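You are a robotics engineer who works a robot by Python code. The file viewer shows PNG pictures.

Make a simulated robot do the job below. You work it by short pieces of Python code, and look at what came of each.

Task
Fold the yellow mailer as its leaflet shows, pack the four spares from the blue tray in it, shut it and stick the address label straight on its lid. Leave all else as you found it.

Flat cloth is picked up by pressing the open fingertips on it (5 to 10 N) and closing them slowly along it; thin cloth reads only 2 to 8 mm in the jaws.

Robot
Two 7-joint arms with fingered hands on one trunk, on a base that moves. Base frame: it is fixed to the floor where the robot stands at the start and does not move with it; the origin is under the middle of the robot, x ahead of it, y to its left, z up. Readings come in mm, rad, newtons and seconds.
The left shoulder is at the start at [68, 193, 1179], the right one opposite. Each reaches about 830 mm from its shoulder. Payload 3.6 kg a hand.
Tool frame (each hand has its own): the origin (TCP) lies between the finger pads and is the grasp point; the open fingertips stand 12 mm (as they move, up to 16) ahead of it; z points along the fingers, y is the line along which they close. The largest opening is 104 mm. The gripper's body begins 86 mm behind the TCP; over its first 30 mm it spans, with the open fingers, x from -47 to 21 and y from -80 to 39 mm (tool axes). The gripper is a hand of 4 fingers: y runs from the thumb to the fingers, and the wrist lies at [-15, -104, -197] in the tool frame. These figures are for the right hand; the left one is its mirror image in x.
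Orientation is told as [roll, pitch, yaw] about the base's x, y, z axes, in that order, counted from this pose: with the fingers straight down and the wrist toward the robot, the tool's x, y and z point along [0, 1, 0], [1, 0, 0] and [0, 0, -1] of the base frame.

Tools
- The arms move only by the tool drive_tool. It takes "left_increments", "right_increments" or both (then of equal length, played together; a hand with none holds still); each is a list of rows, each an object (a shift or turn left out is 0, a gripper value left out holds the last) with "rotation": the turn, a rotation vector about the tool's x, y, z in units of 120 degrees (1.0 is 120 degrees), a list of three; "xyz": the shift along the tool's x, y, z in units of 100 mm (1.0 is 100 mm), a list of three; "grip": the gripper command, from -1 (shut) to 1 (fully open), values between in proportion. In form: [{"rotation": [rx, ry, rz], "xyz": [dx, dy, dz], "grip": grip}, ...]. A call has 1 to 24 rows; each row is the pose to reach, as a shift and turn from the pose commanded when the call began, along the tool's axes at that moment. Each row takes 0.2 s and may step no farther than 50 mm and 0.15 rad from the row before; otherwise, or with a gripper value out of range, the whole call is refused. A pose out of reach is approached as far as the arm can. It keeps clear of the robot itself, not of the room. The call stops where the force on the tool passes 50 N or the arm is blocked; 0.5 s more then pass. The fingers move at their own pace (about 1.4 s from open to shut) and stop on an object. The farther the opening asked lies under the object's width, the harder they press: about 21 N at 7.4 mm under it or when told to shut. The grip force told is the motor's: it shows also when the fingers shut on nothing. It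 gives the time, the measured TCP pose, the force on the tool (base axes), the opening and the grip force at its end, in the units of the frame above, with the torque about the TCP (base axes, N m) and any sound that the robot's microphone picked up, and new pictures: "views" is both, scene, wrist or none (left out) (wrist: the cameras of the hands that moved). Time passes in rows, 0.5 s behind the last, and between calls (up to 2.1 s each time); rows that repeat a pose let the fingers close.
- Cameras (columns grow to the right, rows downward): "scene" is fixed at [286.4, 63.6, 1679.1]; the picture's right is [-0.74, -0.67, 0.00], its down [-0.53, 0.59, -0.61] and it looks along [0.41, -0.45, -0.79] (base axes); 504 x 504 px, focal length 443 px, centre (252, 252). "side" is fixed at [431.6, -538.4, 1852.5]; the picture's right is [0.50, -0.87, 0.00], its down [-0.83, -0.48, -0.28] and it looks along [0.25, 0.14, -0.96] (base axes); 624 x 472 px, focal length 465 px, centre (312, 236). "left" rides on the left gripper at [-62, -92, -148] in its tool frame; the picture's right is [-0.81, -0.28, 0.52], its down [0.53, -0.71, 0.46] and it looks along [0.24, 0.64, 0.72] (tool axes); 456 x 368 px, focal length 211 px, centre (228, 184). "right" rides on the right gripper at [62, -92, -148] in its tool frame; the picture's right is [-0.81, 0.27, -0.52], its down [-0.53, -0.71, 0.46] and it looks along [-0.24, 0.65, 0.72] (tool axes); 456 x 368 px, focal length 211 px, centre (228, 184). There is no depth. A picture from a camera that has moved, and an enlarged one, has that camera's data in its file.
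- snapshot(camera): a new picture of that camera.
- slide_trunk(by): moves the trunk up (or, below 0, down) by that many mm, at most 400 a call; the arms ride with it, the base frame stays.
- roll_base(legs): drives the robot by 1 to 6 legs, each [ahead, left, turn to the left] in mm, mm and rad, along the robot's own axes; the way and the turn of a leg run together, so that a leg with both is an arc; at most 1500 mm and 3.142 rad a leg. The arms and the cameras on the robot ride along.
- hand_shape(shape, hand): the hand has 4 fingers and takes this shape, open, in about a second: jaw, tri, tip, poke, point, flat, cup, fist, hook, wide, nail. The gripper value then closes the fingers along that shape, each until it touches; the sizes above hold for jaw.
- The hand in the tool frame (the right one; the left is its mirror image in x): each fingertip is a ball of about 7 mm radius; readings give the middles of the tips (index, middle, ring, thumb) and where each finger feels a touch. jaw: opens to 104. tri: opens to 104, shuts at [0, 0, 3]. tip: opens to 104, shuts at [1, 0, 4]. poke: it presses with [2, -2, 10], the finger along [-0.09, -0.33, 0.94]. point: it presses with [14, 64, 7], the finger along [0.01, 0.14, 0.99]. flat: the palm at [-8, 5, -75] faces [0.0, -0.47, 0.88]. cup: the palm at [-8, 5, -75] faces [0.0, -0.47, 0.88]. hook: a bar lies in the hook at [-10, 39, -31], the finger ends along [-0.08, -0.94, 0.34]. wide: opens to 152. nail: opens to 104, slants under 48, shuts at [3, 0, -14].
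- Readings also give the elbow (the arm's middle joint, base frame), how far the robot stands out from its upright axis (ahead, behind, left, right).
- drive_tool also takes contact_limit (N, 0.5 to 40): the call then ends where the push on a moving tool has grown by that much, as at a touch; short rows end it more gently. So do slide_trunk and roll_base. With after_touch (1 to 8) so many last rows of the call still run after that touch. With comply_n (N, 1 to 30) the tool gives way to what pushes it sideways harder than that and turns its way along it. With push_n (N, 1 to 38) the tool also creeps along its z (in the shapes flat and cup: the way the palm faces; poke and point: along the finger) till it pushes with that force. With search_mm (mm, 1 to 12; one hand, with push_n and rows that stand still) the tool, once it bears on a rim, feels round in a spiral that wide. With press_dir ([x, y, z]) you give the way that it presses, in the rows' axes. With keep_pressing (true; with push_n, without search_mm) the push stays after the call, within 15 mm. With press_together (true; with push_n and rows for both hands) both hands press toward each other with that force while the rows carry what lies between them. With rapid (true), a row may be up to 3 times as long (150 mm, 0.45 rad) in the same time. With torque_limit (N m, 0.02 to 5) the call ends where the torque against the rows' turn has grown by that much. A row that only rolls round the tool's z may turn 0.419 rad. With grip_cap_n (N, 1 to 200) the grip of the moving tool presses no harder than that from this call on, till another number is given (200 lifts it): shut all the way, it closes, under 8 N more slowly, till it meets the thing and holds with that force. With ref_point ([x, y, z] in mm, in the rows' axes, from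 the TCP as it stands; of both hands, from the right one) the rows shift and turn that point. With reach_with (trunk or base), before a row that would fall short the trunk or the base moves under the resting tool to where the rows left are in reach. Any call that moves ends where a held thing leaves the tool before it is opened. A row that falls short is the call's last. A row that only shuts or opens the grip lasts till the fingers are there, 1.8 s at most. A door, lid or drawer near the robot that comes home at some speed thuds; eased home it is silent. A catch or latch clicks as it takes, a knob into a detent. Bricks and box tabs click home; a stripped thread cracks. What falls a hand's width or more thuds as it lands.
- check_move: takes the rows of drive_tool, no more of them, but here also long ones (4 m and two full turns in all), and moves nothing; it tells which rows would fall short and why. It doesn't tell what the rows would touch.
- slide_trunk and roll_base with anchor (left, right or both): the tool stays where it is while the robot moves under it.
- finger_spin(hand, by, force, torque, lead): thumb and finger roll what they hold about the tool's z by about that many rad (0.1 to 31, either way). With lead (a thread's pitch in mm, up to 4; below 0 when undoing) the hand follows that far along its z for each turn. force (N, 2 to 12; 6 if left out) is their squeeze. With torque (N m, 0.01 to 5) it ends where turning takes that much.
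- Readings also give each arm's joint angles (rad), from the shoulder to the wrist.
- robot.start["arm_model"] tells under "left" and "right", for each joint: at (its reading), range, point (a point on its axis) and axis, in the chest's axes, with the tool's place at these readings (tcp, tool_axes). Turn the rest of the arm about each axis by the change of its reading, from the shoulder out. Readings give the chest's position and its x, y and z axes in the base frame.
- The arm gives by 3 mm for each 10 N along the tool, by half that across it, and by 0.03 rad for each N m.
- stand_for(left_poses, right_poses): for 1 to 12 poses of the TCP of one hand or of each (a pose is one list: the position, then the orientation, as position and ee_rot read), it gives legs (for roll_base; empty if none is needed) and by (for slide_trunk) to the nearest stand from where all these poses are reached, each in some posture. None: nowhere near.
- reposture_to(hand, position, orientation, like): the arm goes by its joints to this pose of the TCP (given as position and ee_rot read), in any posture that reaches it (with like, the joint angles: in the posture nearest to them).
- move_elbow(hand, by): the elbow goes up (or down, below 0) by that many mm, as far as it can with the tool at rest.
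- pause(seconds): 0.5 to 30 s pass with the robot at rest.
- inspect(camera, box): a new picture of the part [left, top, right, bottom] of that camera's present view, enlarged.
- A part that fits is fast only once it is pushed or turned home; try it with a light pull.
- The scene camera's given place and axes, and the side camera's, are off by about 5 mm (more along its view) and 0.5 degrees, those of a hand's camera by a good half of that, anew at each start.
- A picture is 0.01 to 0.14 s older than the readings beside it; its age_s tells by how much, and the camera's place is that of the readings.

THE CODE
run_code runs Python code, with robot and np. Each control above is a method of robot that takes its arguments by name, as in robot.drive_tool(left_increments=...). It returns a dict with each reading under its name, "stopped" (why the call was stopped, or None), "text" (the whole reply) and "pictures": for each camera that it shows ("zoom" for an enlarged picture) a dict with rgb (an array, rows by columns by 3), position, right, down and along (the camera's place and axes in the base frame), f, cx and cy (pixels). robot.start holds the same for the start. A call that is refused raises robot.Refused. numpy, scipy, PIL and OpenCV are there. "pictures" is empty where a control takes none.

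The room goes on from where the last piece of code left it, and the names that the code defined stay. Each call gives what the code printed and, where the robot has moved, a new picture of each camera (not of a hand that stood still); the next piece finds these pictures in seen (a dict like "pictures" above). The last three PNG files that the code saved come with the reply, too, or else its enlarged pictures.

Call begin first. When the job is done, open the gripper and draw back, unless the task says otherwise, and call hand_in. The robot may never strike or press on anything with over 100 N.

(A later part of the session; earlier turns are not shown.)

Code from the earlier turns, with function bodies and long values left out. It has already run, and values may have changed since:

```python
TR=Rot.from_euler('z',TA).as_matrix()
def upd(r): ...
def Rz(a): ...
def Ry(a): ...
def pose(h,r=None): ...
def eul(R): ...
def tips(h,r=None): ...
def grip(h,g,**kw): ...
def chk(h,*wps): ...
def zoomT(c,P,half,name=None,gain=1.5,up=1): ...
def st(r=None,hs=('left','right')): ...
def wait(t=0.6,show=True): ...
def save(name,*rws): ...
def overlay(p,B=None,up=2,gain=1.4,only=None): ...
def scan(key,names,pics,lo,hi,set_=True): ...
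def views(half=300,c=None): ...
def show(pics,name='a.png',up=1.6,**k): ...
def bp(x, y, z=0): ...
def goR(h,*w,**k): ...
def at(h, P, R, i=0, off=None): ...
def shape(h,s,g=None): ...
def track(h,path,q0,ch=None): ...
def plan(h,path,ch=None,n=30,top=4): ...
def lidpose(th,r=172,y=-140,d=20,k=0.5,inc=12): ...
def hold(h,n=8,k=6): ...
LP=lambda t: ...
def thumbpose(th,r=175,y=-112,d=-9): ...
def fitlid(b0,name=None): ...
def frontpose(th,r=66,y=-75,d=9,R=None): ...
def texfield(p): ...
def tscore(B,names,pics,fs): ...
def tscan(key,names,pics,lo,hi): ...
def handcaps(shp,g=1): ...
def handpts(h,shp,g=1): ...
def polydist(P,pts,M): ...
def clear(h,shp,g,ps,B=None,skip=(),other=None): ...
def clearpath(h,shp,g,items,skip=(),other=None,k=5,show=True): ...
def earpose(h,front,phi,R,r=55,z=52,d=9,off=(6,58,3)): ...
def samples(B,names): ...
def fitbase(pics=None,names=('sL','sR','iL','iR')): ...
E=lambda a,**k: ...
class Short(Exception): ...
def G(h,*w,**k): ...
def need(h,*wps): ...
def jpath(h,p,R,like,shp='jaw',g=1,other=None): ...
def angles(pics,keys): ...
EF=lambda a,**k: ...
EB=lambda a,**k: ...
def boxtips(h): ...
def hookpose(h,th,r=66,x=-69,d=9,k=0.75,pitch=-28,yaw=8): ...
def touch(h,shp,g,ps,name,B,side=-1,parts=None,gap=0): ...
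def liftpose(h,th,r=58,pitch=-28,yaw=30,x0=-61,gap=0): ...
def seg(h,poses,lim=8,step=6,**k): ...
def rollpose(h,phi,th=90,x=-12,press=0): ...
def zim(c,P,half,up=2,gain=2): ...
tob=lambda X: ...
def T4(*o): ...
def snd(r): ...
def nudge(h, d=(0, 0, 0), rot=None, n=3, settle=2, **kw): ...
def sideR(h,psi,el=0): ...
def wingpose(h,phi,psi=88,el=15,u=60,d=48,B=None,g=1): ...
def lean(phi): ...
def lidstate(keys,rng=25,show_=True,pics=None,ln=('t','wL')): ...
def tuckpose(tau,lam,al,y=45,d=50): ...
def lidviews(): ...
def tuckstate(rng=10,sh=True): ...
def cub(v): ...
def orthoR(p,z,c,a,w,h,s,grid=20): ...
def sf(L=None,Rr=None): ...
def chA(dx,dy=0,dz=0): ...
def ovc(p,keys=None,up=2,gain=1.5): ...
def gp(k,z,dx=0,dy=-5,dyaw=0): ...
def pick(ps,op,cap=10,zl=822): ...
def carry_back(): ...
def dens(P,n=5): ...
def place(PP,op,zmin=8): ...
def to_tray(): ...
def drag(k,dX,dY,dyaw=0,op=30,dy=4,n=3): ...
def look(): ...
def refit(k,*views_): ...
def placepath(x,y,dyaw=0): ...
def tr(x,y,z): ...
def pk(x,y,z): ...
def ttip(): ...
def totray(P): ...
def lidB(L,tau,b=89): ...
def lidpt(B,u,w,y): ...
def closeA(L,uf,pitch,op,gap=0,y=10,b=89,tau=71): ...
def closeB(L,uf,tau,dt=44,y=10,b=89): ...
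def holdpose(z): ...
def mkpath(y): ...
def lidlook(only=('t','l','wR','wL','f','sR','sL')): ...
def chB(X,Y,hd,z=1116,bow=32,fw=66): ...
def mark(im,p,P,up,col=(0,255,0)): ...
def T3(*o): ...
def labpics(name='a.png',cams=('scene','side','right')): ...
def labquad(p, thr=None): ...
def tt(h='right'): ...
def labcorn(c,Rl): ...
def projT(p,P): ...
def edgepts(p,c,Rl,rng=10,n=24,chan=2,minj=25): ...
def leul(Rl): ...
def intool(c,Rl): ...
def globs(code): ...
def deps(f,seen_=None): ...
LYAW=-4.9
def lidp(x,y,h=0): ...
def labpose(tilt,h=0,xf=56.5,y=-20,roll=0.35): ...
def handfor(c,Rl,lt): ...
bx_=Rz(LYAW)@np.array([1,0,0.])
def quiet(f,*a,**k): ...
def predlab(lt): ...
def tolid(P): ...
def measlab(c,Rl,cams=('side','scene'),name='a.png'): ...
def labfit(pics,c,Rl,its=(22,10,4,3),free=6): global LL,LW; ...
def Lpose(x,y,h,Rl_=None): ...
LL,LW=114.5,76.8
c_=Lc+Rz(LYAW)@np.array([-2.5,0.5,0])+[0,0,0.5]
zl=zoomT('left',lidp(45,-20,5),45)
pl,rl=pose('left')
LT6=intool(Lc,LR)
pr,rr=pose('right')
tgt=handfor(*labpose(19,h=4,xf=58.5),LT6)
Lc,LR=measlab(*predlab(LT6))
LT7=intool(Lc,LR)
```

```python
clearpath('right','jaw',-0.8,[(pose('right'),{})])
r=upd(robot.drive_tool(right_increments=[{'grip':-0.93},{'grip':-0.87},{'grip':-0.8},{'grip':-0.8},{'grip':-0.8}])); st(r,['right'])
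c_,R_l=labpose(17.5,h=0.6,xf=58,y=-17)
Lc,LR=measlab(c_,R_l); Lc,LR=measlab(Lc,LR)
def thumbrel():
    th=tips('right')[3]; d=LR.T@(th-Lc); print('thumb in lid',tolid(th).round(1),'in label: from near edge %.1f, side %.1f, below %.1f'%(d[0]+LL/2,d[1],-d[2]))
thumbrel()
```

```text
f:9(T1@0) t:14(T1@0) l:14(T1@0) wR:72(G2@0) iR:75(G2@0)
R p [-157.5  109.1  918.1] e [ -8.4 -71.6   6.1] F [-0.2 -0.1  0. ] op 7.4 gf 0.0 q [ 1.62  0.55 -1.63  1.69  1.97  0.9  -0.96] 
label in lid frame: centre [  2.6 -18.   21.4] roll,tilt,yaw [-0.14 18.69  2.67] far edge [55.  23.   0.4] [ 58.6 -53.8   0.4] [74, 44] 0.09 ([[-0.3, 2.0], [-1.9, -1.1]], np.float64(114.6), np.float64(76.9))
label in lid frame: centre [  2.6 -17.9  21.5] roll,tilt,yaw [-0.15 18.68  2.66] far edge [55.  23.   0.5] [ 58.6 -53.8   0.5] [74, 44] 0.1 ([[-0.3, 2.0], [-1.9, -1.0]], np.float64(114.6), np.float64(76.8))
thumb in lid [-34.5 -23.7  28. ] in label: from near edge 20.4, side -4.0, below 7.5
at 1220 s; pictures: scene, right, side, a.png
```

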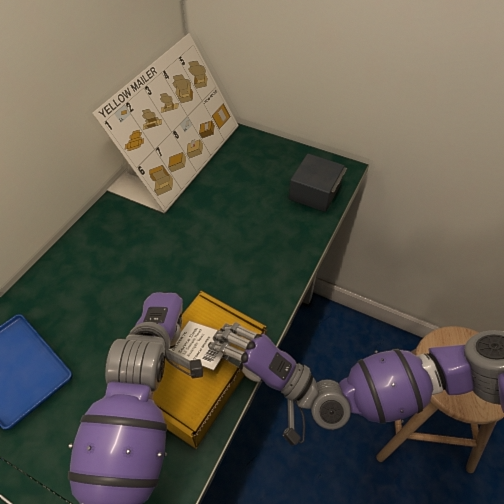

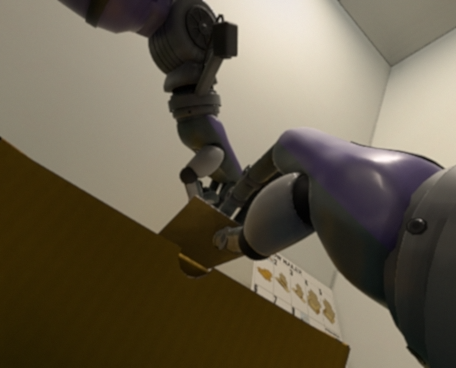

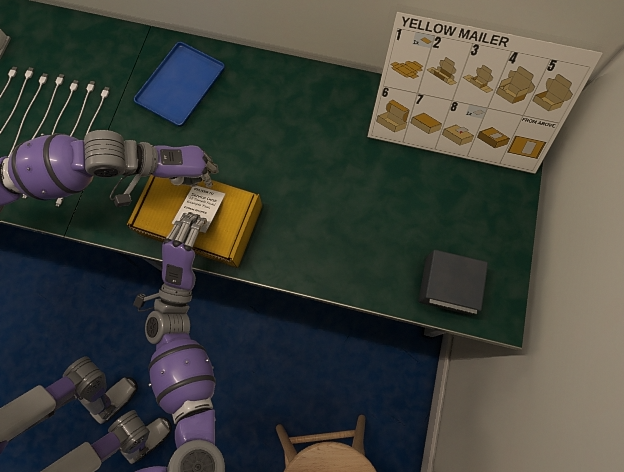

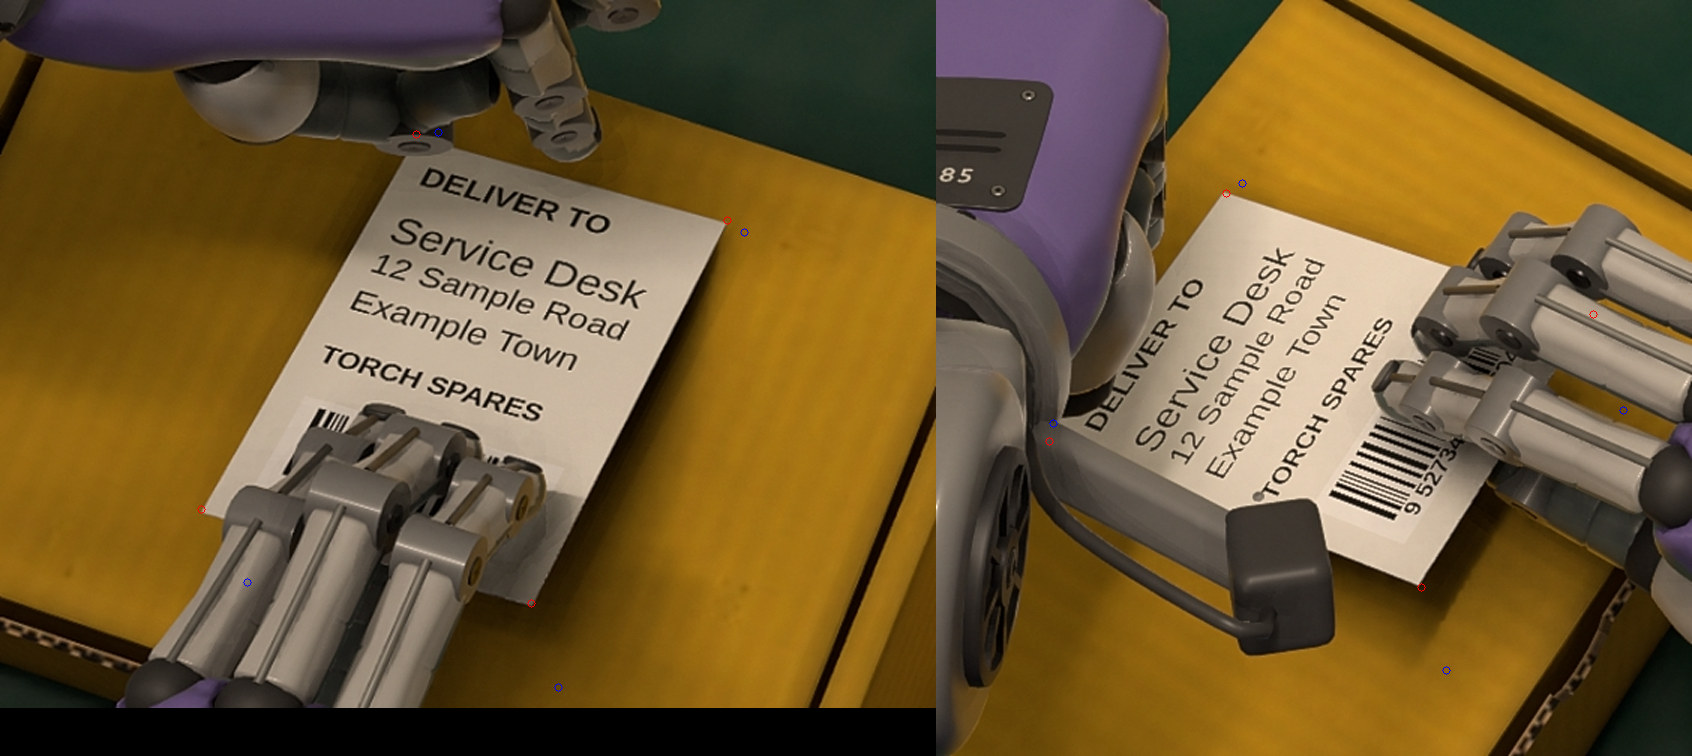

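```python
def rmove(dx,dy,dz=0,step=1.0):
    pr,rr=pose('right'); r=G('right',(pr+Rz(LYAW)@np.array([dx,dy,dz*1.0]),rr),step=step,contact_limit=3,settle=2)
    print('moved',(Rz(LYAW).T@(pose('right')[0]-pr)).round(1),r.get('heard')); return r
r=rmove(0,4)
Lc,LR=measlab(Lc,LR); thumbrel()
r=rmove(-4,0)
Lc,LR=measlab(Lc,LR); Lc,LR=measlab(Lc,LR); thumbrel()
```

```text
R p [-157.   112.4  917.9] e [ -8.4 -71.6   6.1] F [-0.3  0.2 -0.2] op 7.4 gf 0.1 q [ 1.61  0.54 -1.63  1.7   1.97  0.91 -0.97] 
moved [ 0.2  3.3 -0.2] None
label in lid frame: centre [  2.9 -16.5  21.3] roll,tilt,yaw [-0.1  18.53  1.36] far edge [56.2 23.2  0.4] [ 58.1 -53.6   0.5] [77, 44] 0.1 ([[-0.3, 2.0], [-1.8, -1.1]], np.float64(114.6), np.float64(76.8))
thumb in lid [-34.3 -20.4  27.8] in label: from near edge 20.5, side -3.0, below 7.4
R p [-160.3  113.5  917.4] e [ -8.4 -71.6   6.1] F [-0.1 -0.2  0.2] op 7.4 gf 0.0 q [ 1.61  0.55 -1.63  1.71  1.97  0.91 -0.98] 
moved [-3.4  0.9 -0.5] None
label in lid frame: centre [  2.3 -16.4  20.8] roll,tilt,yaw [-0.08 18.04  1.2 ] far edge [55.9 23.2  0.4] [ 57.6 -53.7   0.4] [75, 49] 0.1 ([[-0.3, 2.1], [-2.0, -1.1]], np.float64(114.6), np.float64(76.9))
label in lid frame: centre [  2.3 -16.4  20.8] roll,tilt,yaw [-0.07 18.04  1.21] far edge [55.9 23.2  0.4] [ 57.6 -53.7   0.4] [75, 49] 0.1 ([[-0.3, 2.1], [-2.0, -1.1]], np.float64(114.6), np.float64(76.9))
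thumb in lid [-37.7 -19.5  27.5] in label: from near edge 17.8, side -2.3, below 7.9
at 1223 s; pictures: scene, right, side, a.png
```

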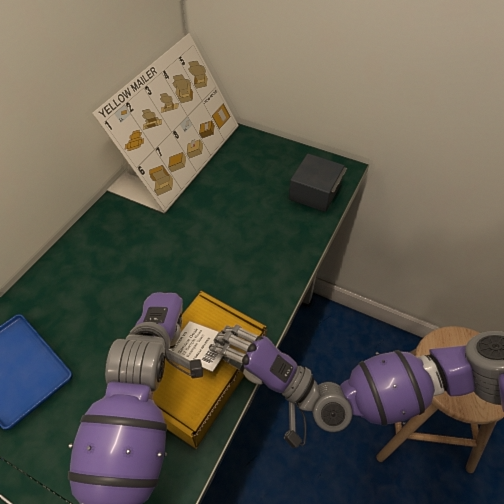

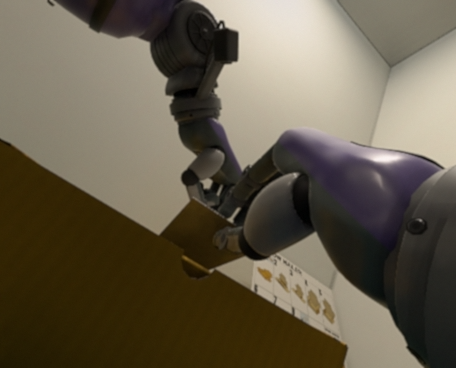

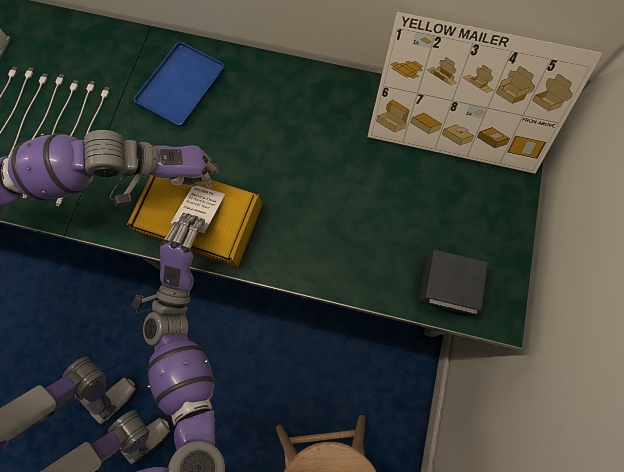

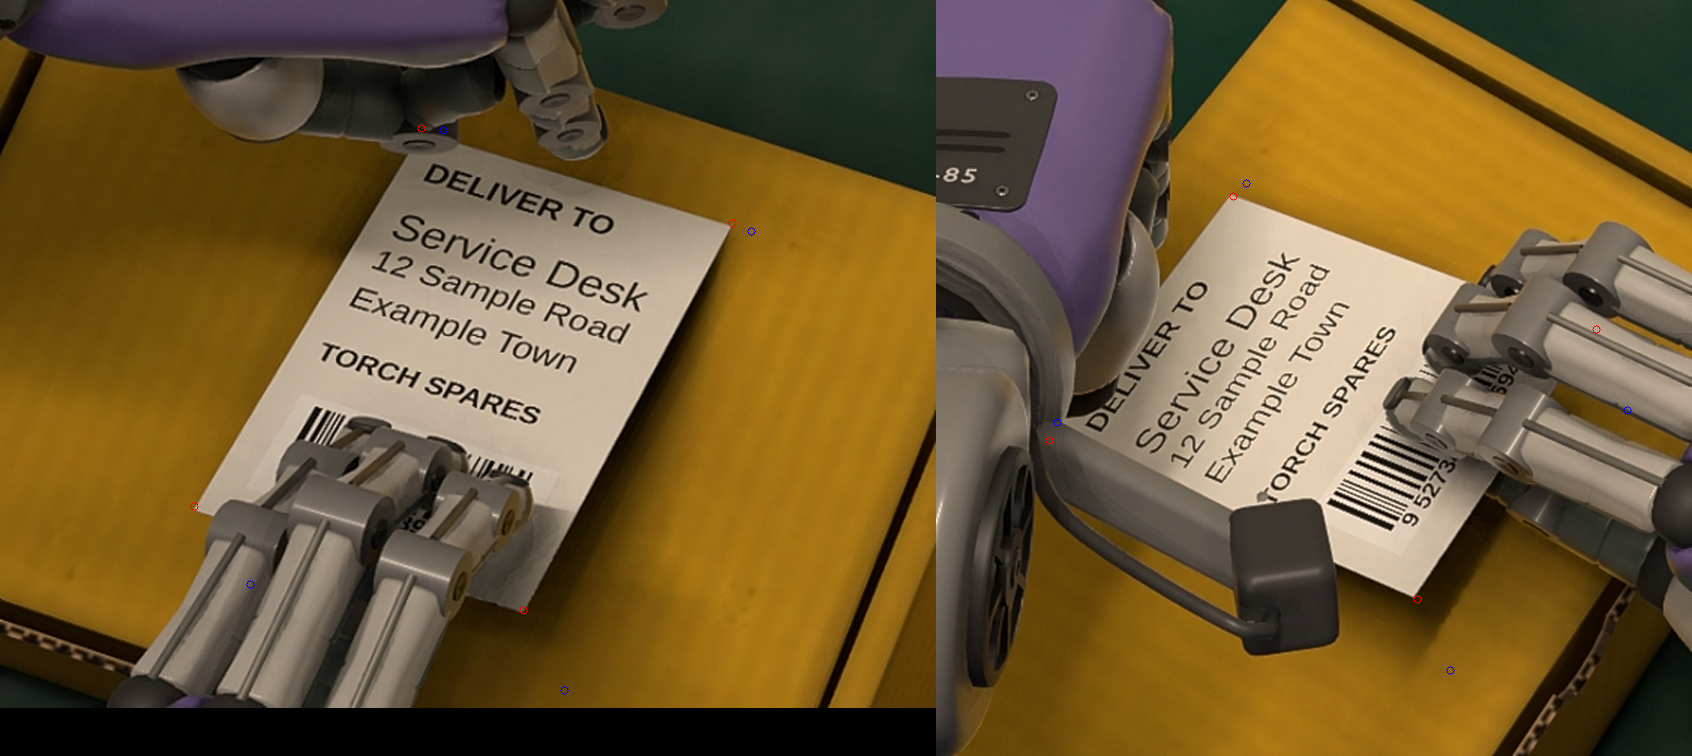

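```python
r=rmove(0,2.7)
Lc,LR=measlab(Lc,LR); thumbrel()
r=rmove(-8,0,-3)
Lc,LR=measlab(Lc+[0,0,-2],Rz(LYAW)@Ry(15.5)); Lc,LR=measlab(Lc,LR); thumbrel()
clearpath('right','jaw',-0.85,[(pose('right'),{})])
```

```text
R p [-161.9  117.2  918.8] e [ -8.4 -71.6   6.1] F [0.1 0.1 0.2] op 7.4 gf 0.0 q [ 1.61  0.55 -1.63  1.72  1.98  0.91 -0.99] 
moved [-2.   3.5  1.4] None
label in lid frame: centre [  2.5 -14.8  20.8] roll,tilt,yaw [-0.04 18.01 -0.26] far edge [57.2 23.4  0.4] [ 56.9 -53.5   0.5] [74, 44] 0.1 ([[-0.3, 2.0], [-1.9, -1.1]], np.float64(114.5), np.float64(76.9))
thumb in lid [-39.7 -16.   29. ] in label: from near edge 15.3, side -1.4, below 7.3
R p [-169.9  116.6  916.6] e [ -8.4 -71.6   6.1] F [0.2 0.3 0.1] op 7.4 gf 0.1 q [ 1.6   0.56 -1.63  1.74  1.97  0.92 -1.  ] 
moved [-7.9 -1.2 -2.2] None
label in lid frame: centre [  0.2 -15.   18.8] roll,tilt,yaw [-0.11 15.88 -0.03] far edge [55.3 23.4  0.4] [ 55.3 -53.4   0.5] [76, 46] 0.11 ([[-0.3, 2.0], [-1.9, -1.1]], np.float64(114.6), np.float64(76.9))
label in lid frame: centre [  0.2 -15.   18.7] roll,tilt,yaw [-0.08 15.88 -0.02] far edge [55.3 23.4  0.3] [ 55.3 -53.5   0.4] [76, 46] 0.1 ([[-0.3, 2.1], [-2.0, -1.1]], np.float64(114.6), np.float64(76.9))
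thumb in lid [-47.5 -17.3  27.1] in label: from near edge 9.8, side -2.2, below 7.2
   f:10(T1@0) t:14(T1@0) l:14(T1@0) wR:76(G2@0) iR:79(G2@0)
at 1226 s; pictures: scene, right, side, a.png
```

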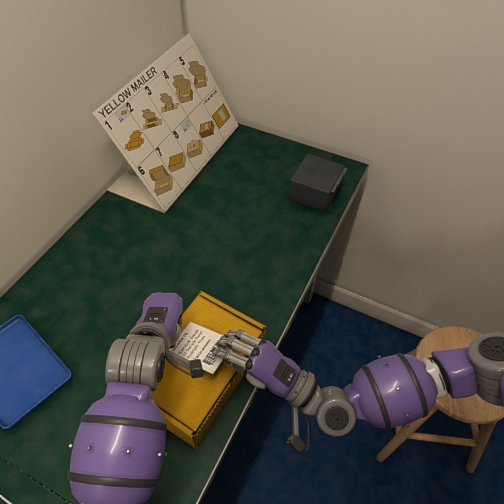

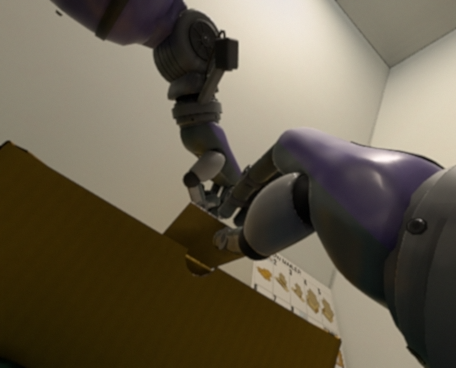

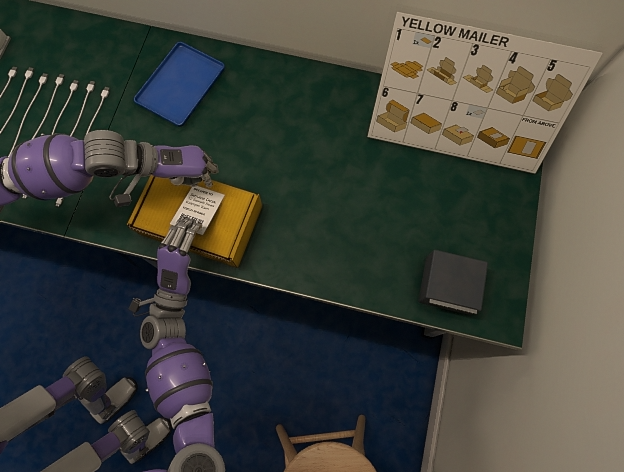

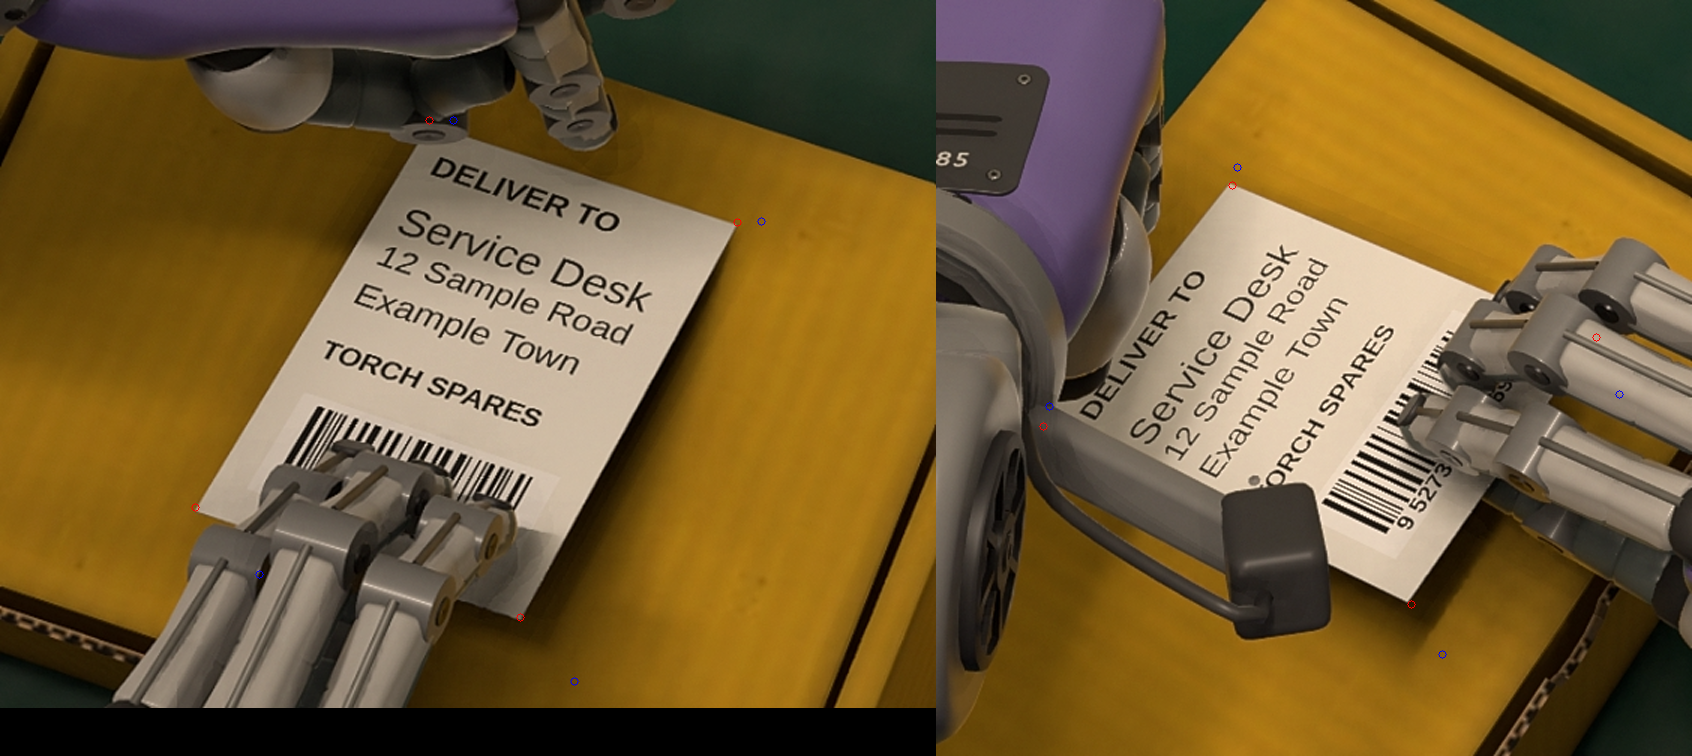

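```python
r=rmove(-6,0.5,-7.5)
Lc,LR=measlab(Lc+[0,0,-4],Rz(LYAW)@Ry(11.3)); Lc,LR=measlab(Lc,LR); thumbrel()
clearpath('right','jaw',-0.85,[(pose('right'),{})])
```

```text
R p [-175.2  118.6  907. ] e [ -8.4 -71.6   6.1] F [ 0.4  0.1 -0.1] op 7.4 gf 0.1 q [ 1.57  0.57 -1.64  1.74  1.94  0.93 -0.99] 
moved [-5.5  1.6 -9.6] None
label in lid frame: centre [ -1.9 -15.   13.4] roll,tilt,yaw [-0.06 10.34 -0.1 ] far edge [54.5 23.3  0.4] [ 54.4 -53.5   0.4] [78, 51] 0.08 ([[-0.4, 2.2], [-2.0, -1.1]], np.float64(114.7), np.float64(76.9))
label in lid frame: centre [ -1.9 -15.   13.5] roll,tilt,yaw [-0.05 10.31 -0.11] far edge [54.5 23.3  0.4] [ 54.4 -53.5   0.5] [78, 51] 0.1 ([[-0.4, 2.2], [-2.1, -1.1]], np.float64(114.6), np.float64(76.8))
thumb in lid [-53.  -15.7  17.8] in label: from near edge 6.7, side -0.8, below 7.3
   f:1(T1@0) t:6(T1@0) l:6(T1@0) wR:72(G2@0) iR:75(G2@0)
at 1229 s; pictures: scene, right, side, a.png
```

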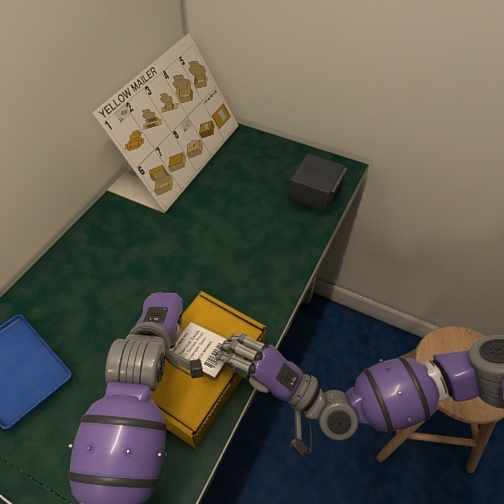

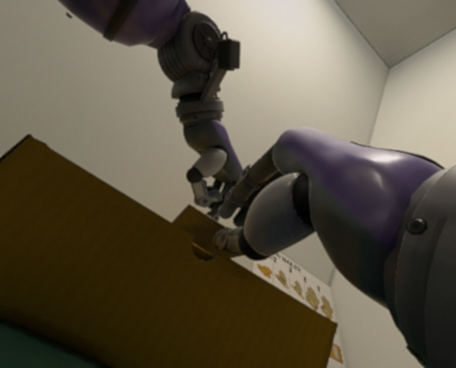

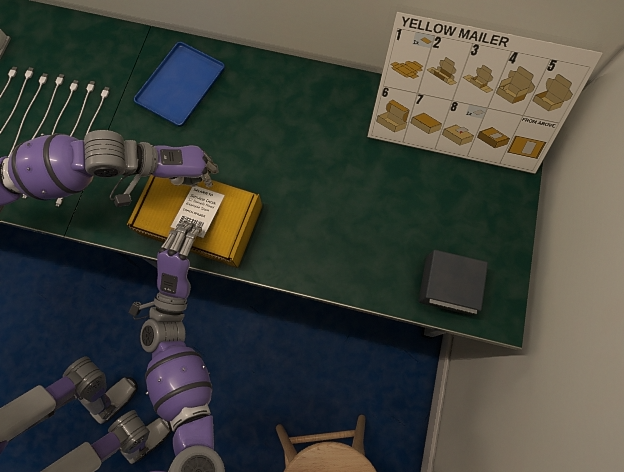

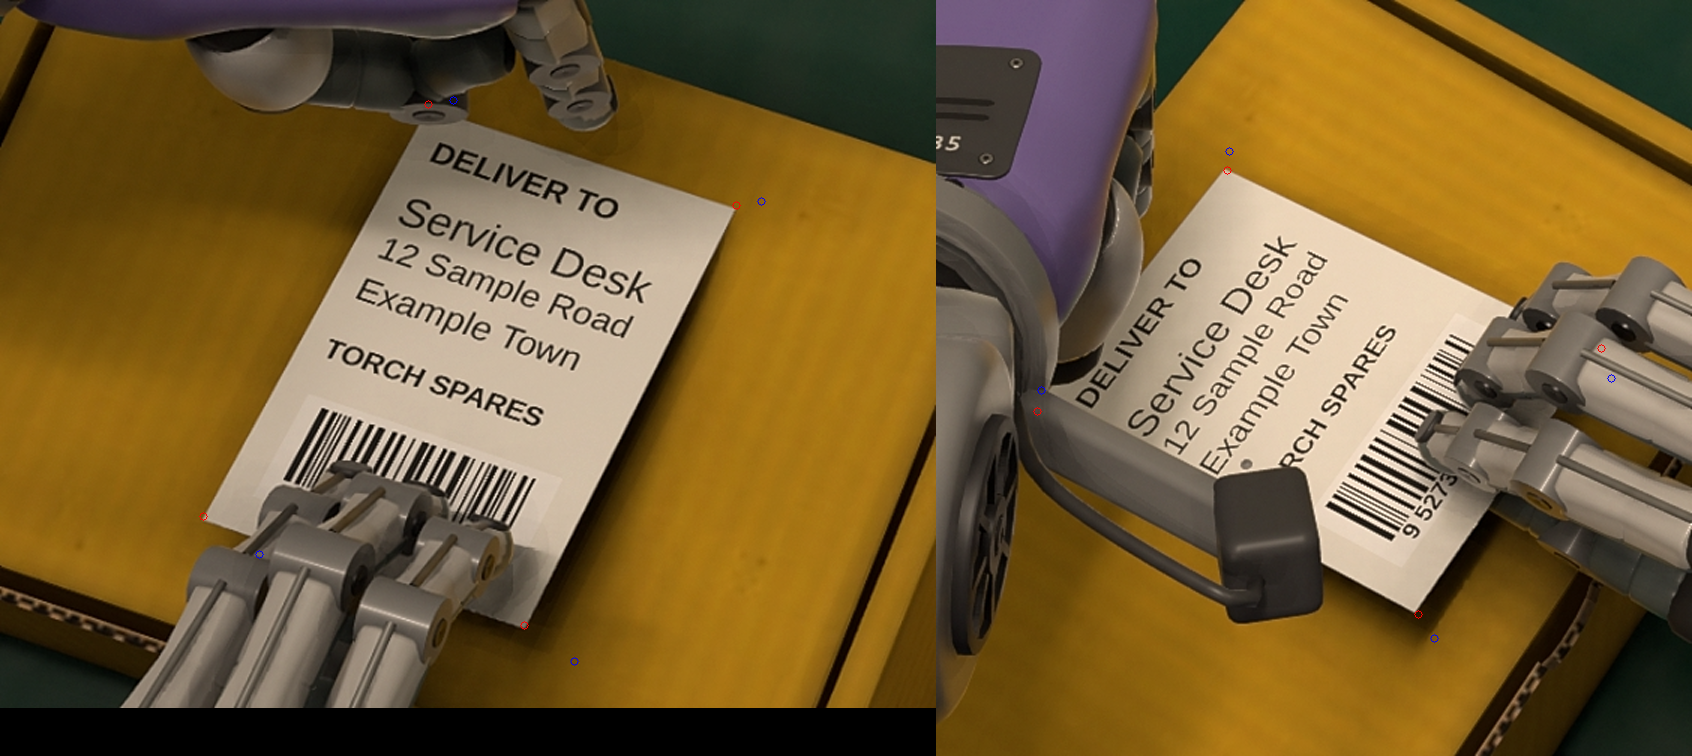

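```python
pr,rr=pose('right')
Wp=[(pr-6*bx_+[0,0,2.5],rr),(pr-22*bx_+[0,0,4],rr)]
clearpath('right','jaw',-0.85,[(p_,{}) for p_ in dens([(pr,rr)]+Wp)])
r=G('right',*Wp,step=1.5,contact_limit=2.5); print(r.get('heard'))
c_=lidp(-2.5,-15,0.5)
Lc,LR=measlab(c_,Rz(LYAW)@Ry(-2.8)); Lc,LR=measlab(Lc,LR); thumbrel()
```

```text
f:1(T1@0) t:6(T1@0) l:6(T1@0) wR:72(G2@0) iR:75(G2@0)
R p [-198.3  119.8  913.2] e [ -8.4 -71.6   6.1] F [ 0.3  0.6 -0.2] op 7.4 gf 0.1 q [ 1.58  0.62 -1.66  1.85  1.96  0.97 -1.03] 
None
label in lid frame: centre [ -0.  -15.8   1.1] roll,tilt,yaw [-0.14 -2.38  0.81] far edge [56.7 23.4  0.6] [ 57.7 -53.3   0.7] [81, 52] 0.09 ([[-0.4, 2.2], [-2.0, -1.0]], np.float64(114.5), np.float64(76.7))
label in lid frame: centre [ -0.  -15.7   1.1] roll,tilt,yaw [-0.11 -2.4   0.81] far edge [56.7 23.4  0.6] [ 57.7 -53.3   0.7] [81, 51] 0.08 ([[-0.4, 2.2], [-2.1, -1.0]], np.float64(114.5), np.float64(76.7))
thumb in lid [-76.1 -16.5  25.1] in label: from near edge -17.9, side 0.3, below -23.5
at 1233 s; pictures: scene, right, side, a.png
```

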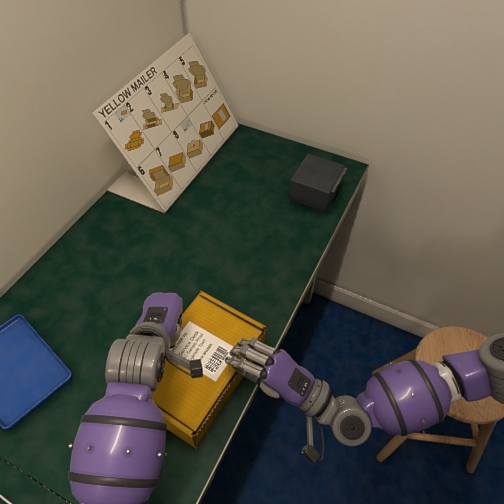

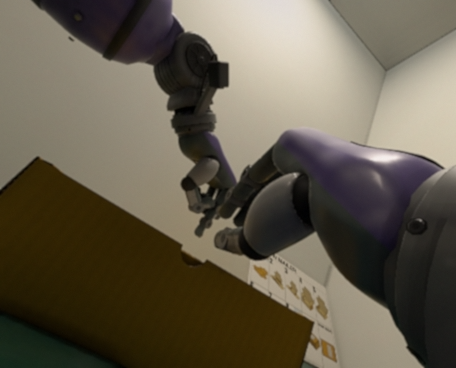

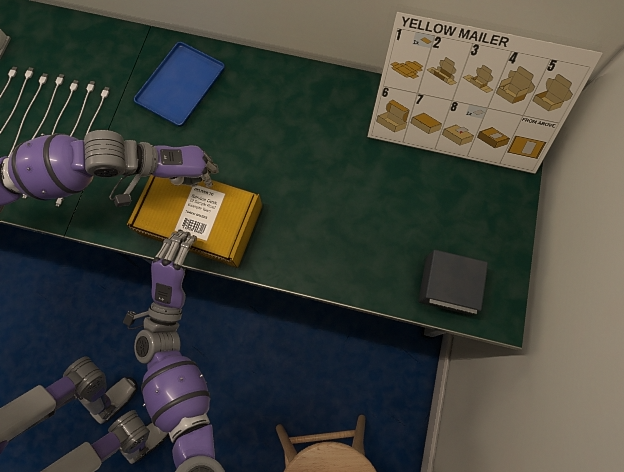

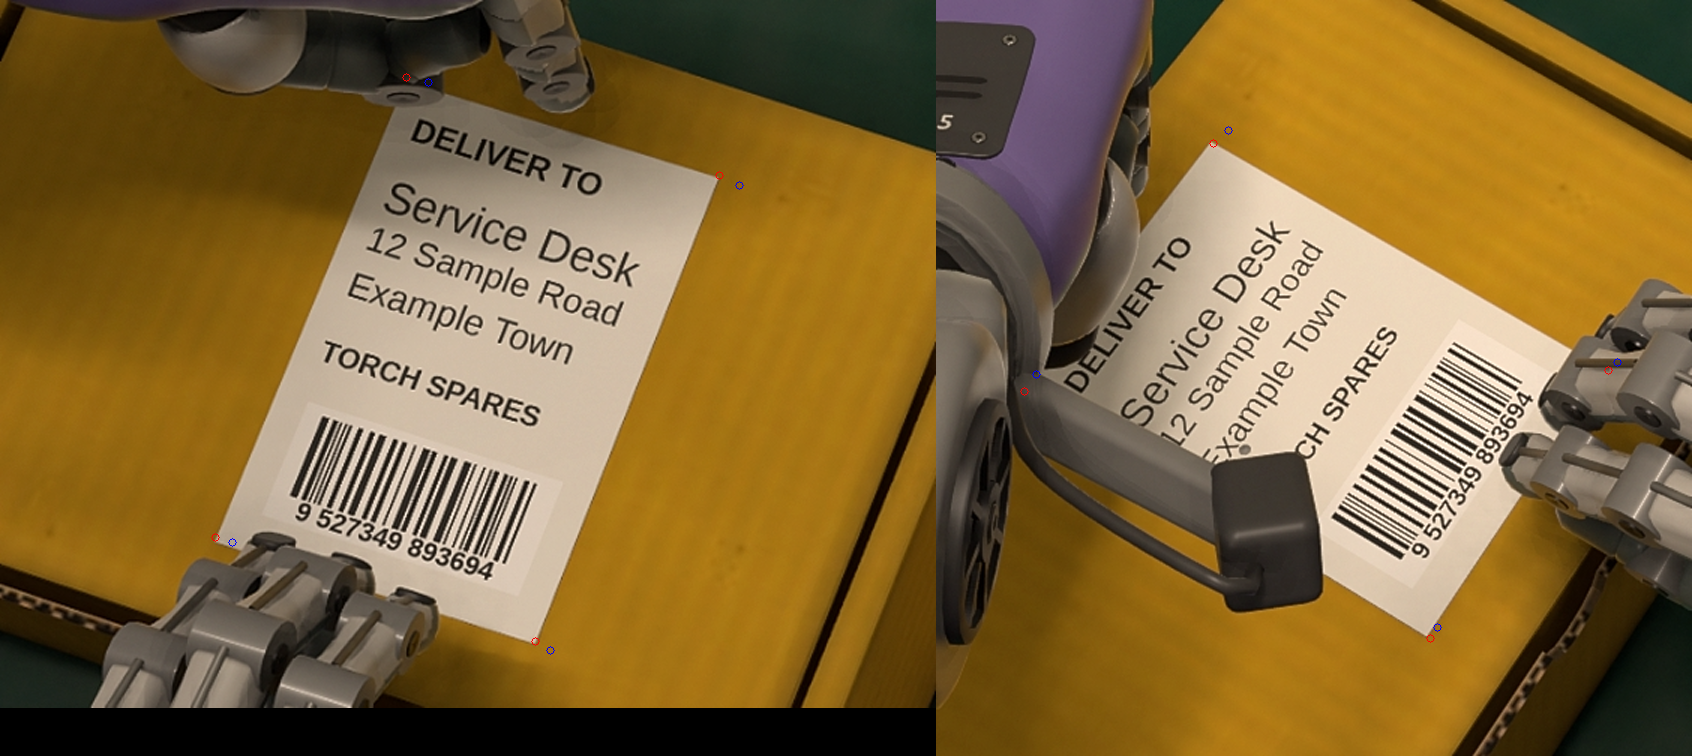

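```python
pr,rr=pose('right')
Wp=[(pr-25*bx_+[0,0,20],rr),(np.array([-270,-20,985.]),rr)]
print(chk('right',*Wp)[:30] if isinstance(chk('right',*Wp),str) else '')
r=G('right',*Wp,step=20)
def press(x,y,F=8,k=5,h0=16):
    r=quiet(G,'left',Lpose(x,y,h0),step=20,settle=1)
    r=quiet(G,'left',Lpose(x,y,2),step=2,contact_limit=2.0,settle=1)
    h1=tolid(tips('left')[0]); s1=bool(r['stopped']); hd=[r.get('heard')]
    p_,R_=pose('left')
    r=upd(robot.drive_tool(left_increments=[{}]*k,push_n=F,press_dir=[float(a) for a in R_.T@[0,0,-1]])); hd.append(r.get('heard'))
    Fm=np.array(r.get('left_mean force',r['left_contact_force']))@TR; Fe=np.array(r['left_contact_force'])@TR
    print((x,y),'touch',s1,h1.round(1),'pressed',tolid(tips('left')[0]).round(1),'Fmean',Fm.round(1),'Fend',Fe.round(1),hd,r['stopped'],[k_ for k_ in r if k_ not in robot.start and 'mean' not in k_ and 'touch' not in k_ and 'stops' not in k_ and 'allow' not in k_])
def lift(h=16):
    t_=tolid(tips('left')[0]); return quiet(G,'left',Lpose(t_[0],t_[1],h),step=6,settle=1)
press(0,-16,8,8)
Lc,LR=measlab(Lc,LR,cams=('side','scene'))
```

```text
every row is in reach
right fi
R p [-268.6  -21.6  984.7] e [ -8.4 -71.6   6.1] F [-0.1 -0.2  0.1] op 7.4 gf 0.1 q [ 1.69  1.09 -1.59  1.99  1.83  0.74 -0.68] 
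(0, -16) touch True [  1.3 -17.2   8.2] pressed [  1.2 -17.7   8.1] Fmean [-0.3 -0.9  7.2] Fend [-1.2 -0.4  8.4] [None, None] None []
label in lid frame: centre [ -0.  -15.7   1. ] roll,tilt,yaw [ 0.11 -2.48  0.8 ] far edge [56.7 23.4  0.8] [ 57.8 -53.3   0.6] [74, 46] 0.08 ([[-0.5, 2.3], [-2.0, -1.0]], np.float64(114.6), np.float64(76.7))
at 1240 s; pictures: scene, right, left, side, a.png
```

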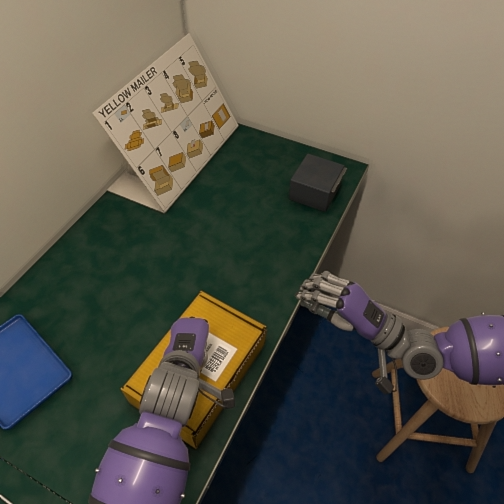

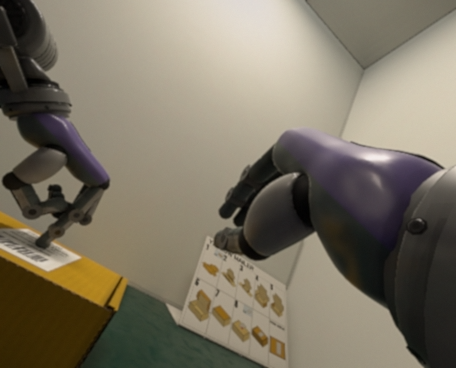

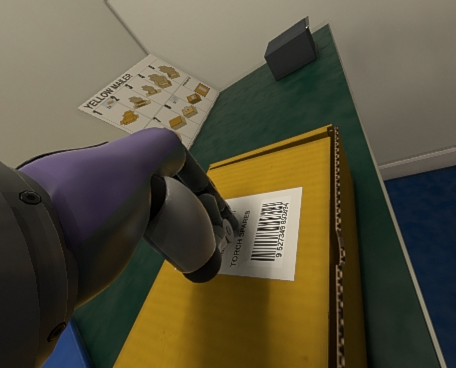

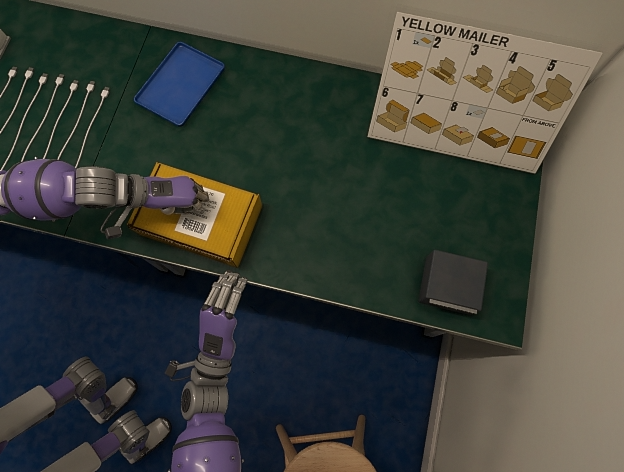

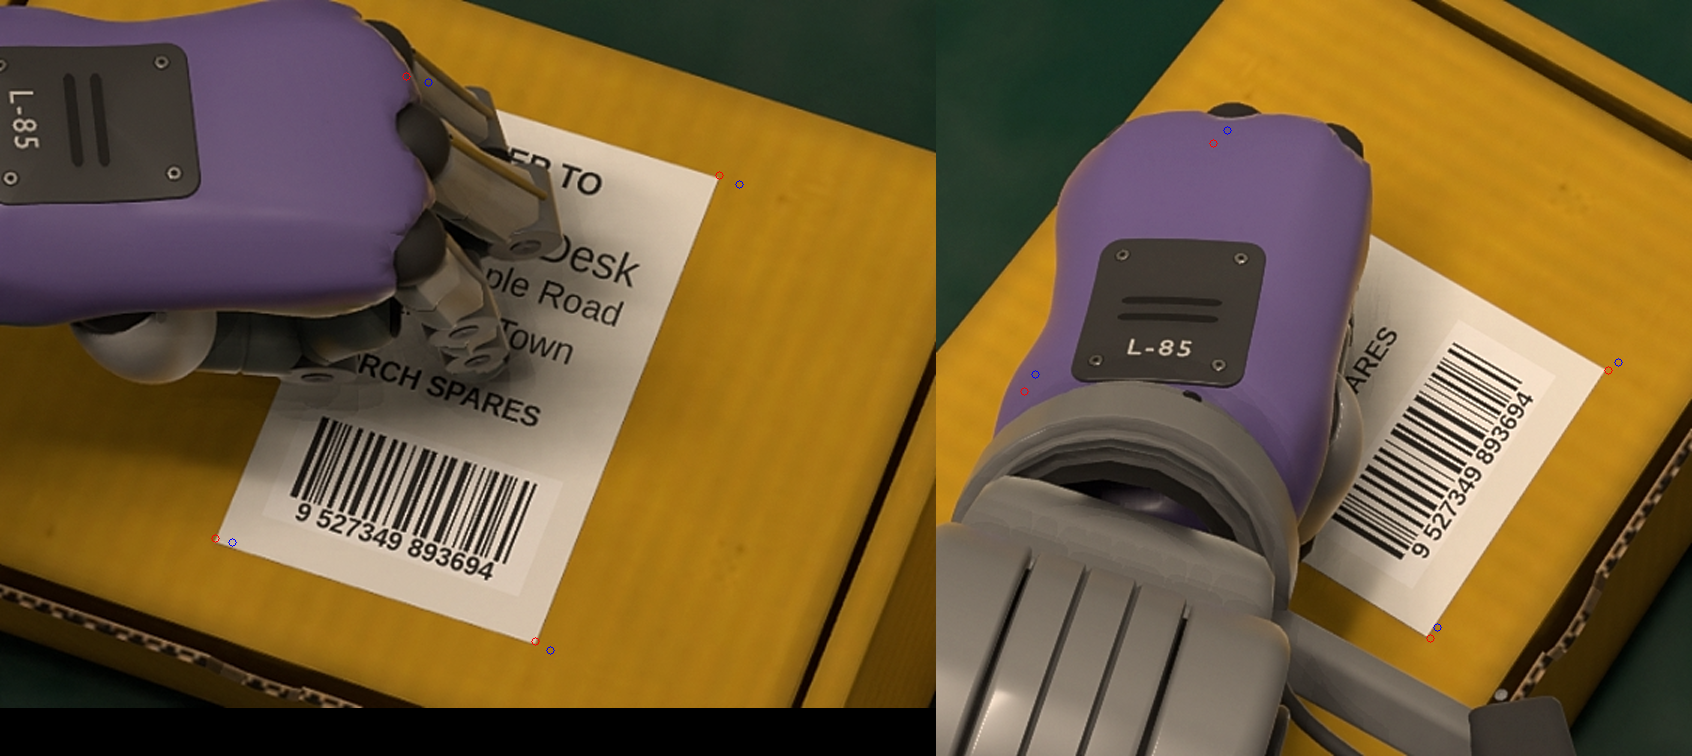

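```python
for x,y in [(23,-16),(46,-16),(46,11),(23,11),(0,11),(-23,11),(-46,11)]:
    lift(); press(x,y,8,6)
lift()
Lc,LR=measlab(Lc,LR,cams=('side','scene'))
```

```text
(23, -16) touch True [ 23.2 -17.8   9.1] pressed [ 23.1 -17.8   8.8] Fmean [-0.2  0.4  6.4] Fend [-1.7  0.6  9. ] [None, None] None []
(46, -16) touch True [ 47.  -18.    8.4] pressed [ 46.  -17.    7.1] Fmean [-0.   0.1  6.6] Fend [-1.  -0.6  7.6] [None, None] None []
(46, 11) touch True [45.8  9.5  7.9] pressed [45.4 10.   8.3] Fmean [ 0.  -0.   6.3] Fend [ 0.  -0.2  7.8] [None, None] None []
(23, 11) touch True [20.9 12.4  7.9] pressed [21.4 12.5  7.1] Fmean [-0.1  1.7  7.1] Fend [-0.8  2.6  9. ] [None, None] None []
(0, 11) touch True [0.2 8.7 9. ] pressed [-0.3  8.7  8.7] Fmean [0.1 0.5 6.6] Fend [0.6 0.3 7.2] [None, None] None []
(-23, 11) touch True [-22.6  11.5   8.9] pressed [-22.5  11.2   8.6] Fmean [0.3 0.6 6.6] Fend [-0.2  1.7  8. ] [None, None] None []
(-46, 11) touch True [-47.1  11.6   9.4] pressed [-47.   11.4   9. ] Fmean [ 0.  -0.1  6.7] Fend [ 0.2 -0.1  7.8] [None, None] None []
label in lid frame: centre [ -0.  -15.7   1.1] roll,tilt,yaw [-0.   -2.54  0.79] far edge [56.7 23.4  0.9] [ 57.8 -53.2   0.8] [85, 76] 0.07 ([[-0.2, 2.4], [-2.0, -1.3]], np.float64(114.7), np.float64(76.7))
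at 1278 s; pictures: scene, left, side, a.png
```

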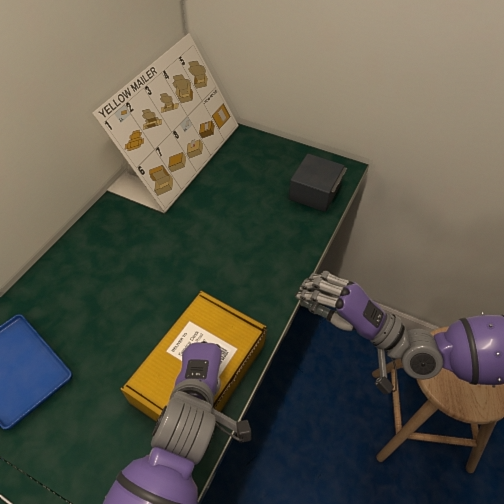

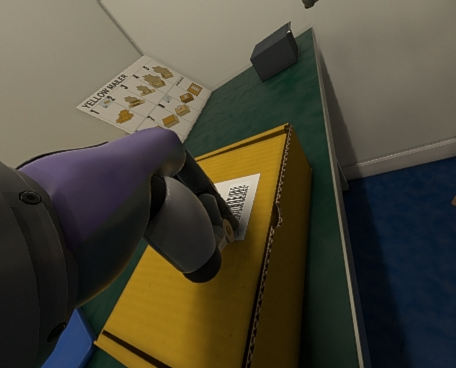

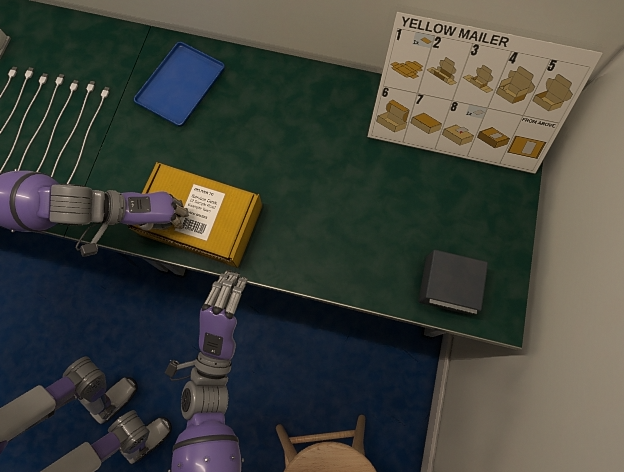

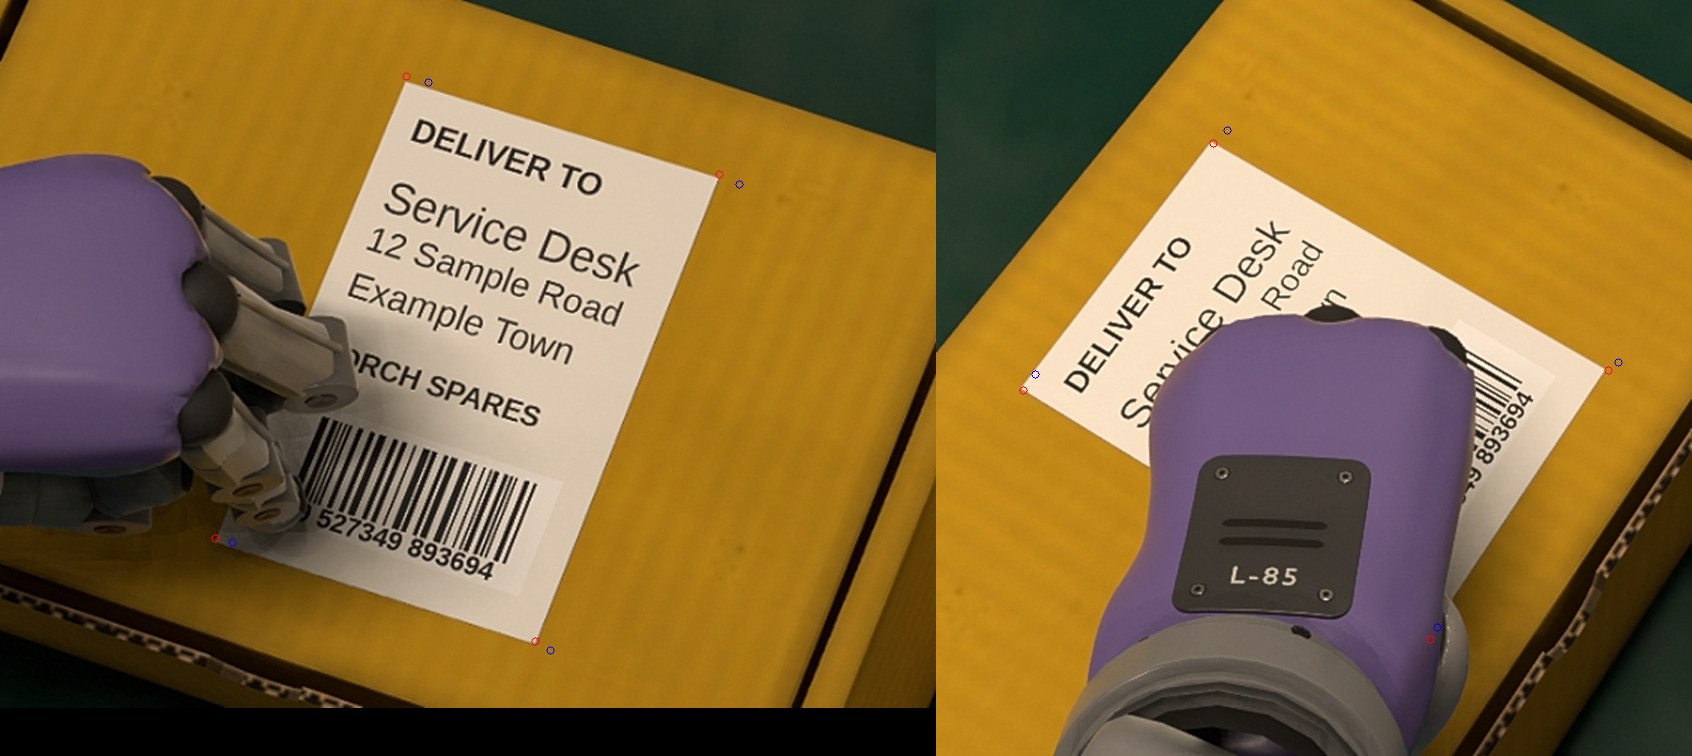

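```python
for x,y in [(-46,-16),(-23,-16),(-46,-43),(-23,-43),(0,-43),(23,-43),(46,-43)]:
    press(x,y,8,6); lift()
Lc,LR=measlab(Lc,LR,cams=('side','scene'))
```

```text
(-46, -16) touch True [-45.  -16.2   9.1] pressed [-44.8 -16.6   8.7] Fmean [0.8 1.3 6.3] Fend [0.8 2.3 8.6] [None, None] None []
(-23, -16) touch True [-22.9 -20.2   9.7] pressed [-23.8 -17.6   8.9] Fmean [0.5 0.3 6.7] Fend [0.5 0.7 8.5] [None, None] None []
(-46, -43) touch True [-46.7 -46.1   9.1] pressed [-44.9 -44.9   9.3] Fmean [0.4 0.4 6.8] Fend [-0.4  0.8  8.4] [None, None] None []
(-23, -43) touch True [-23.  -45.9   8.6] pressed [-22.6 -43.1   8. ] Fmean [-0.7 -0.4  6.6] Fend [-1.6  1.1  7.8] [None, None] None []
(0, -43) touch True [  1.1 -41.    8.7] pressed [  0.6 -42.9   7.5] Fmean [0.5 0.2 5.8] Fend [0.3 0.1 8.8] [None, None] None []
(23, -43) touch True [ 21.9 -43.9   8.1] pressed [ 21.7 -43.3   8.4] Fmean [0.6 0.2 6.6] Fend [1.2 1.  6.9] [None, None] None []
(46, -43) touch True [ 45.1 -43.5   8.3] pressed [ 44.4 -44.8   8.2] Fmean [0.1 1.  6.7] Fend [-0.2  0.9  8.2] [None, None] None []
label in lid frame: centre [  1.1 -15.8   1. ] roll,tilt,yaw [ 0.01 -2.44  0.77] far edge [59.1 23.3  0.7] [ 60.1 -53.3   0.6] [65, 61] 0.06 ([[-0.5, 2.2], [-2.0, -1.0]], np.float64(117.0), np.float64(76.7))
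at 1314 s; pictures: scene, left, side, a.png
```

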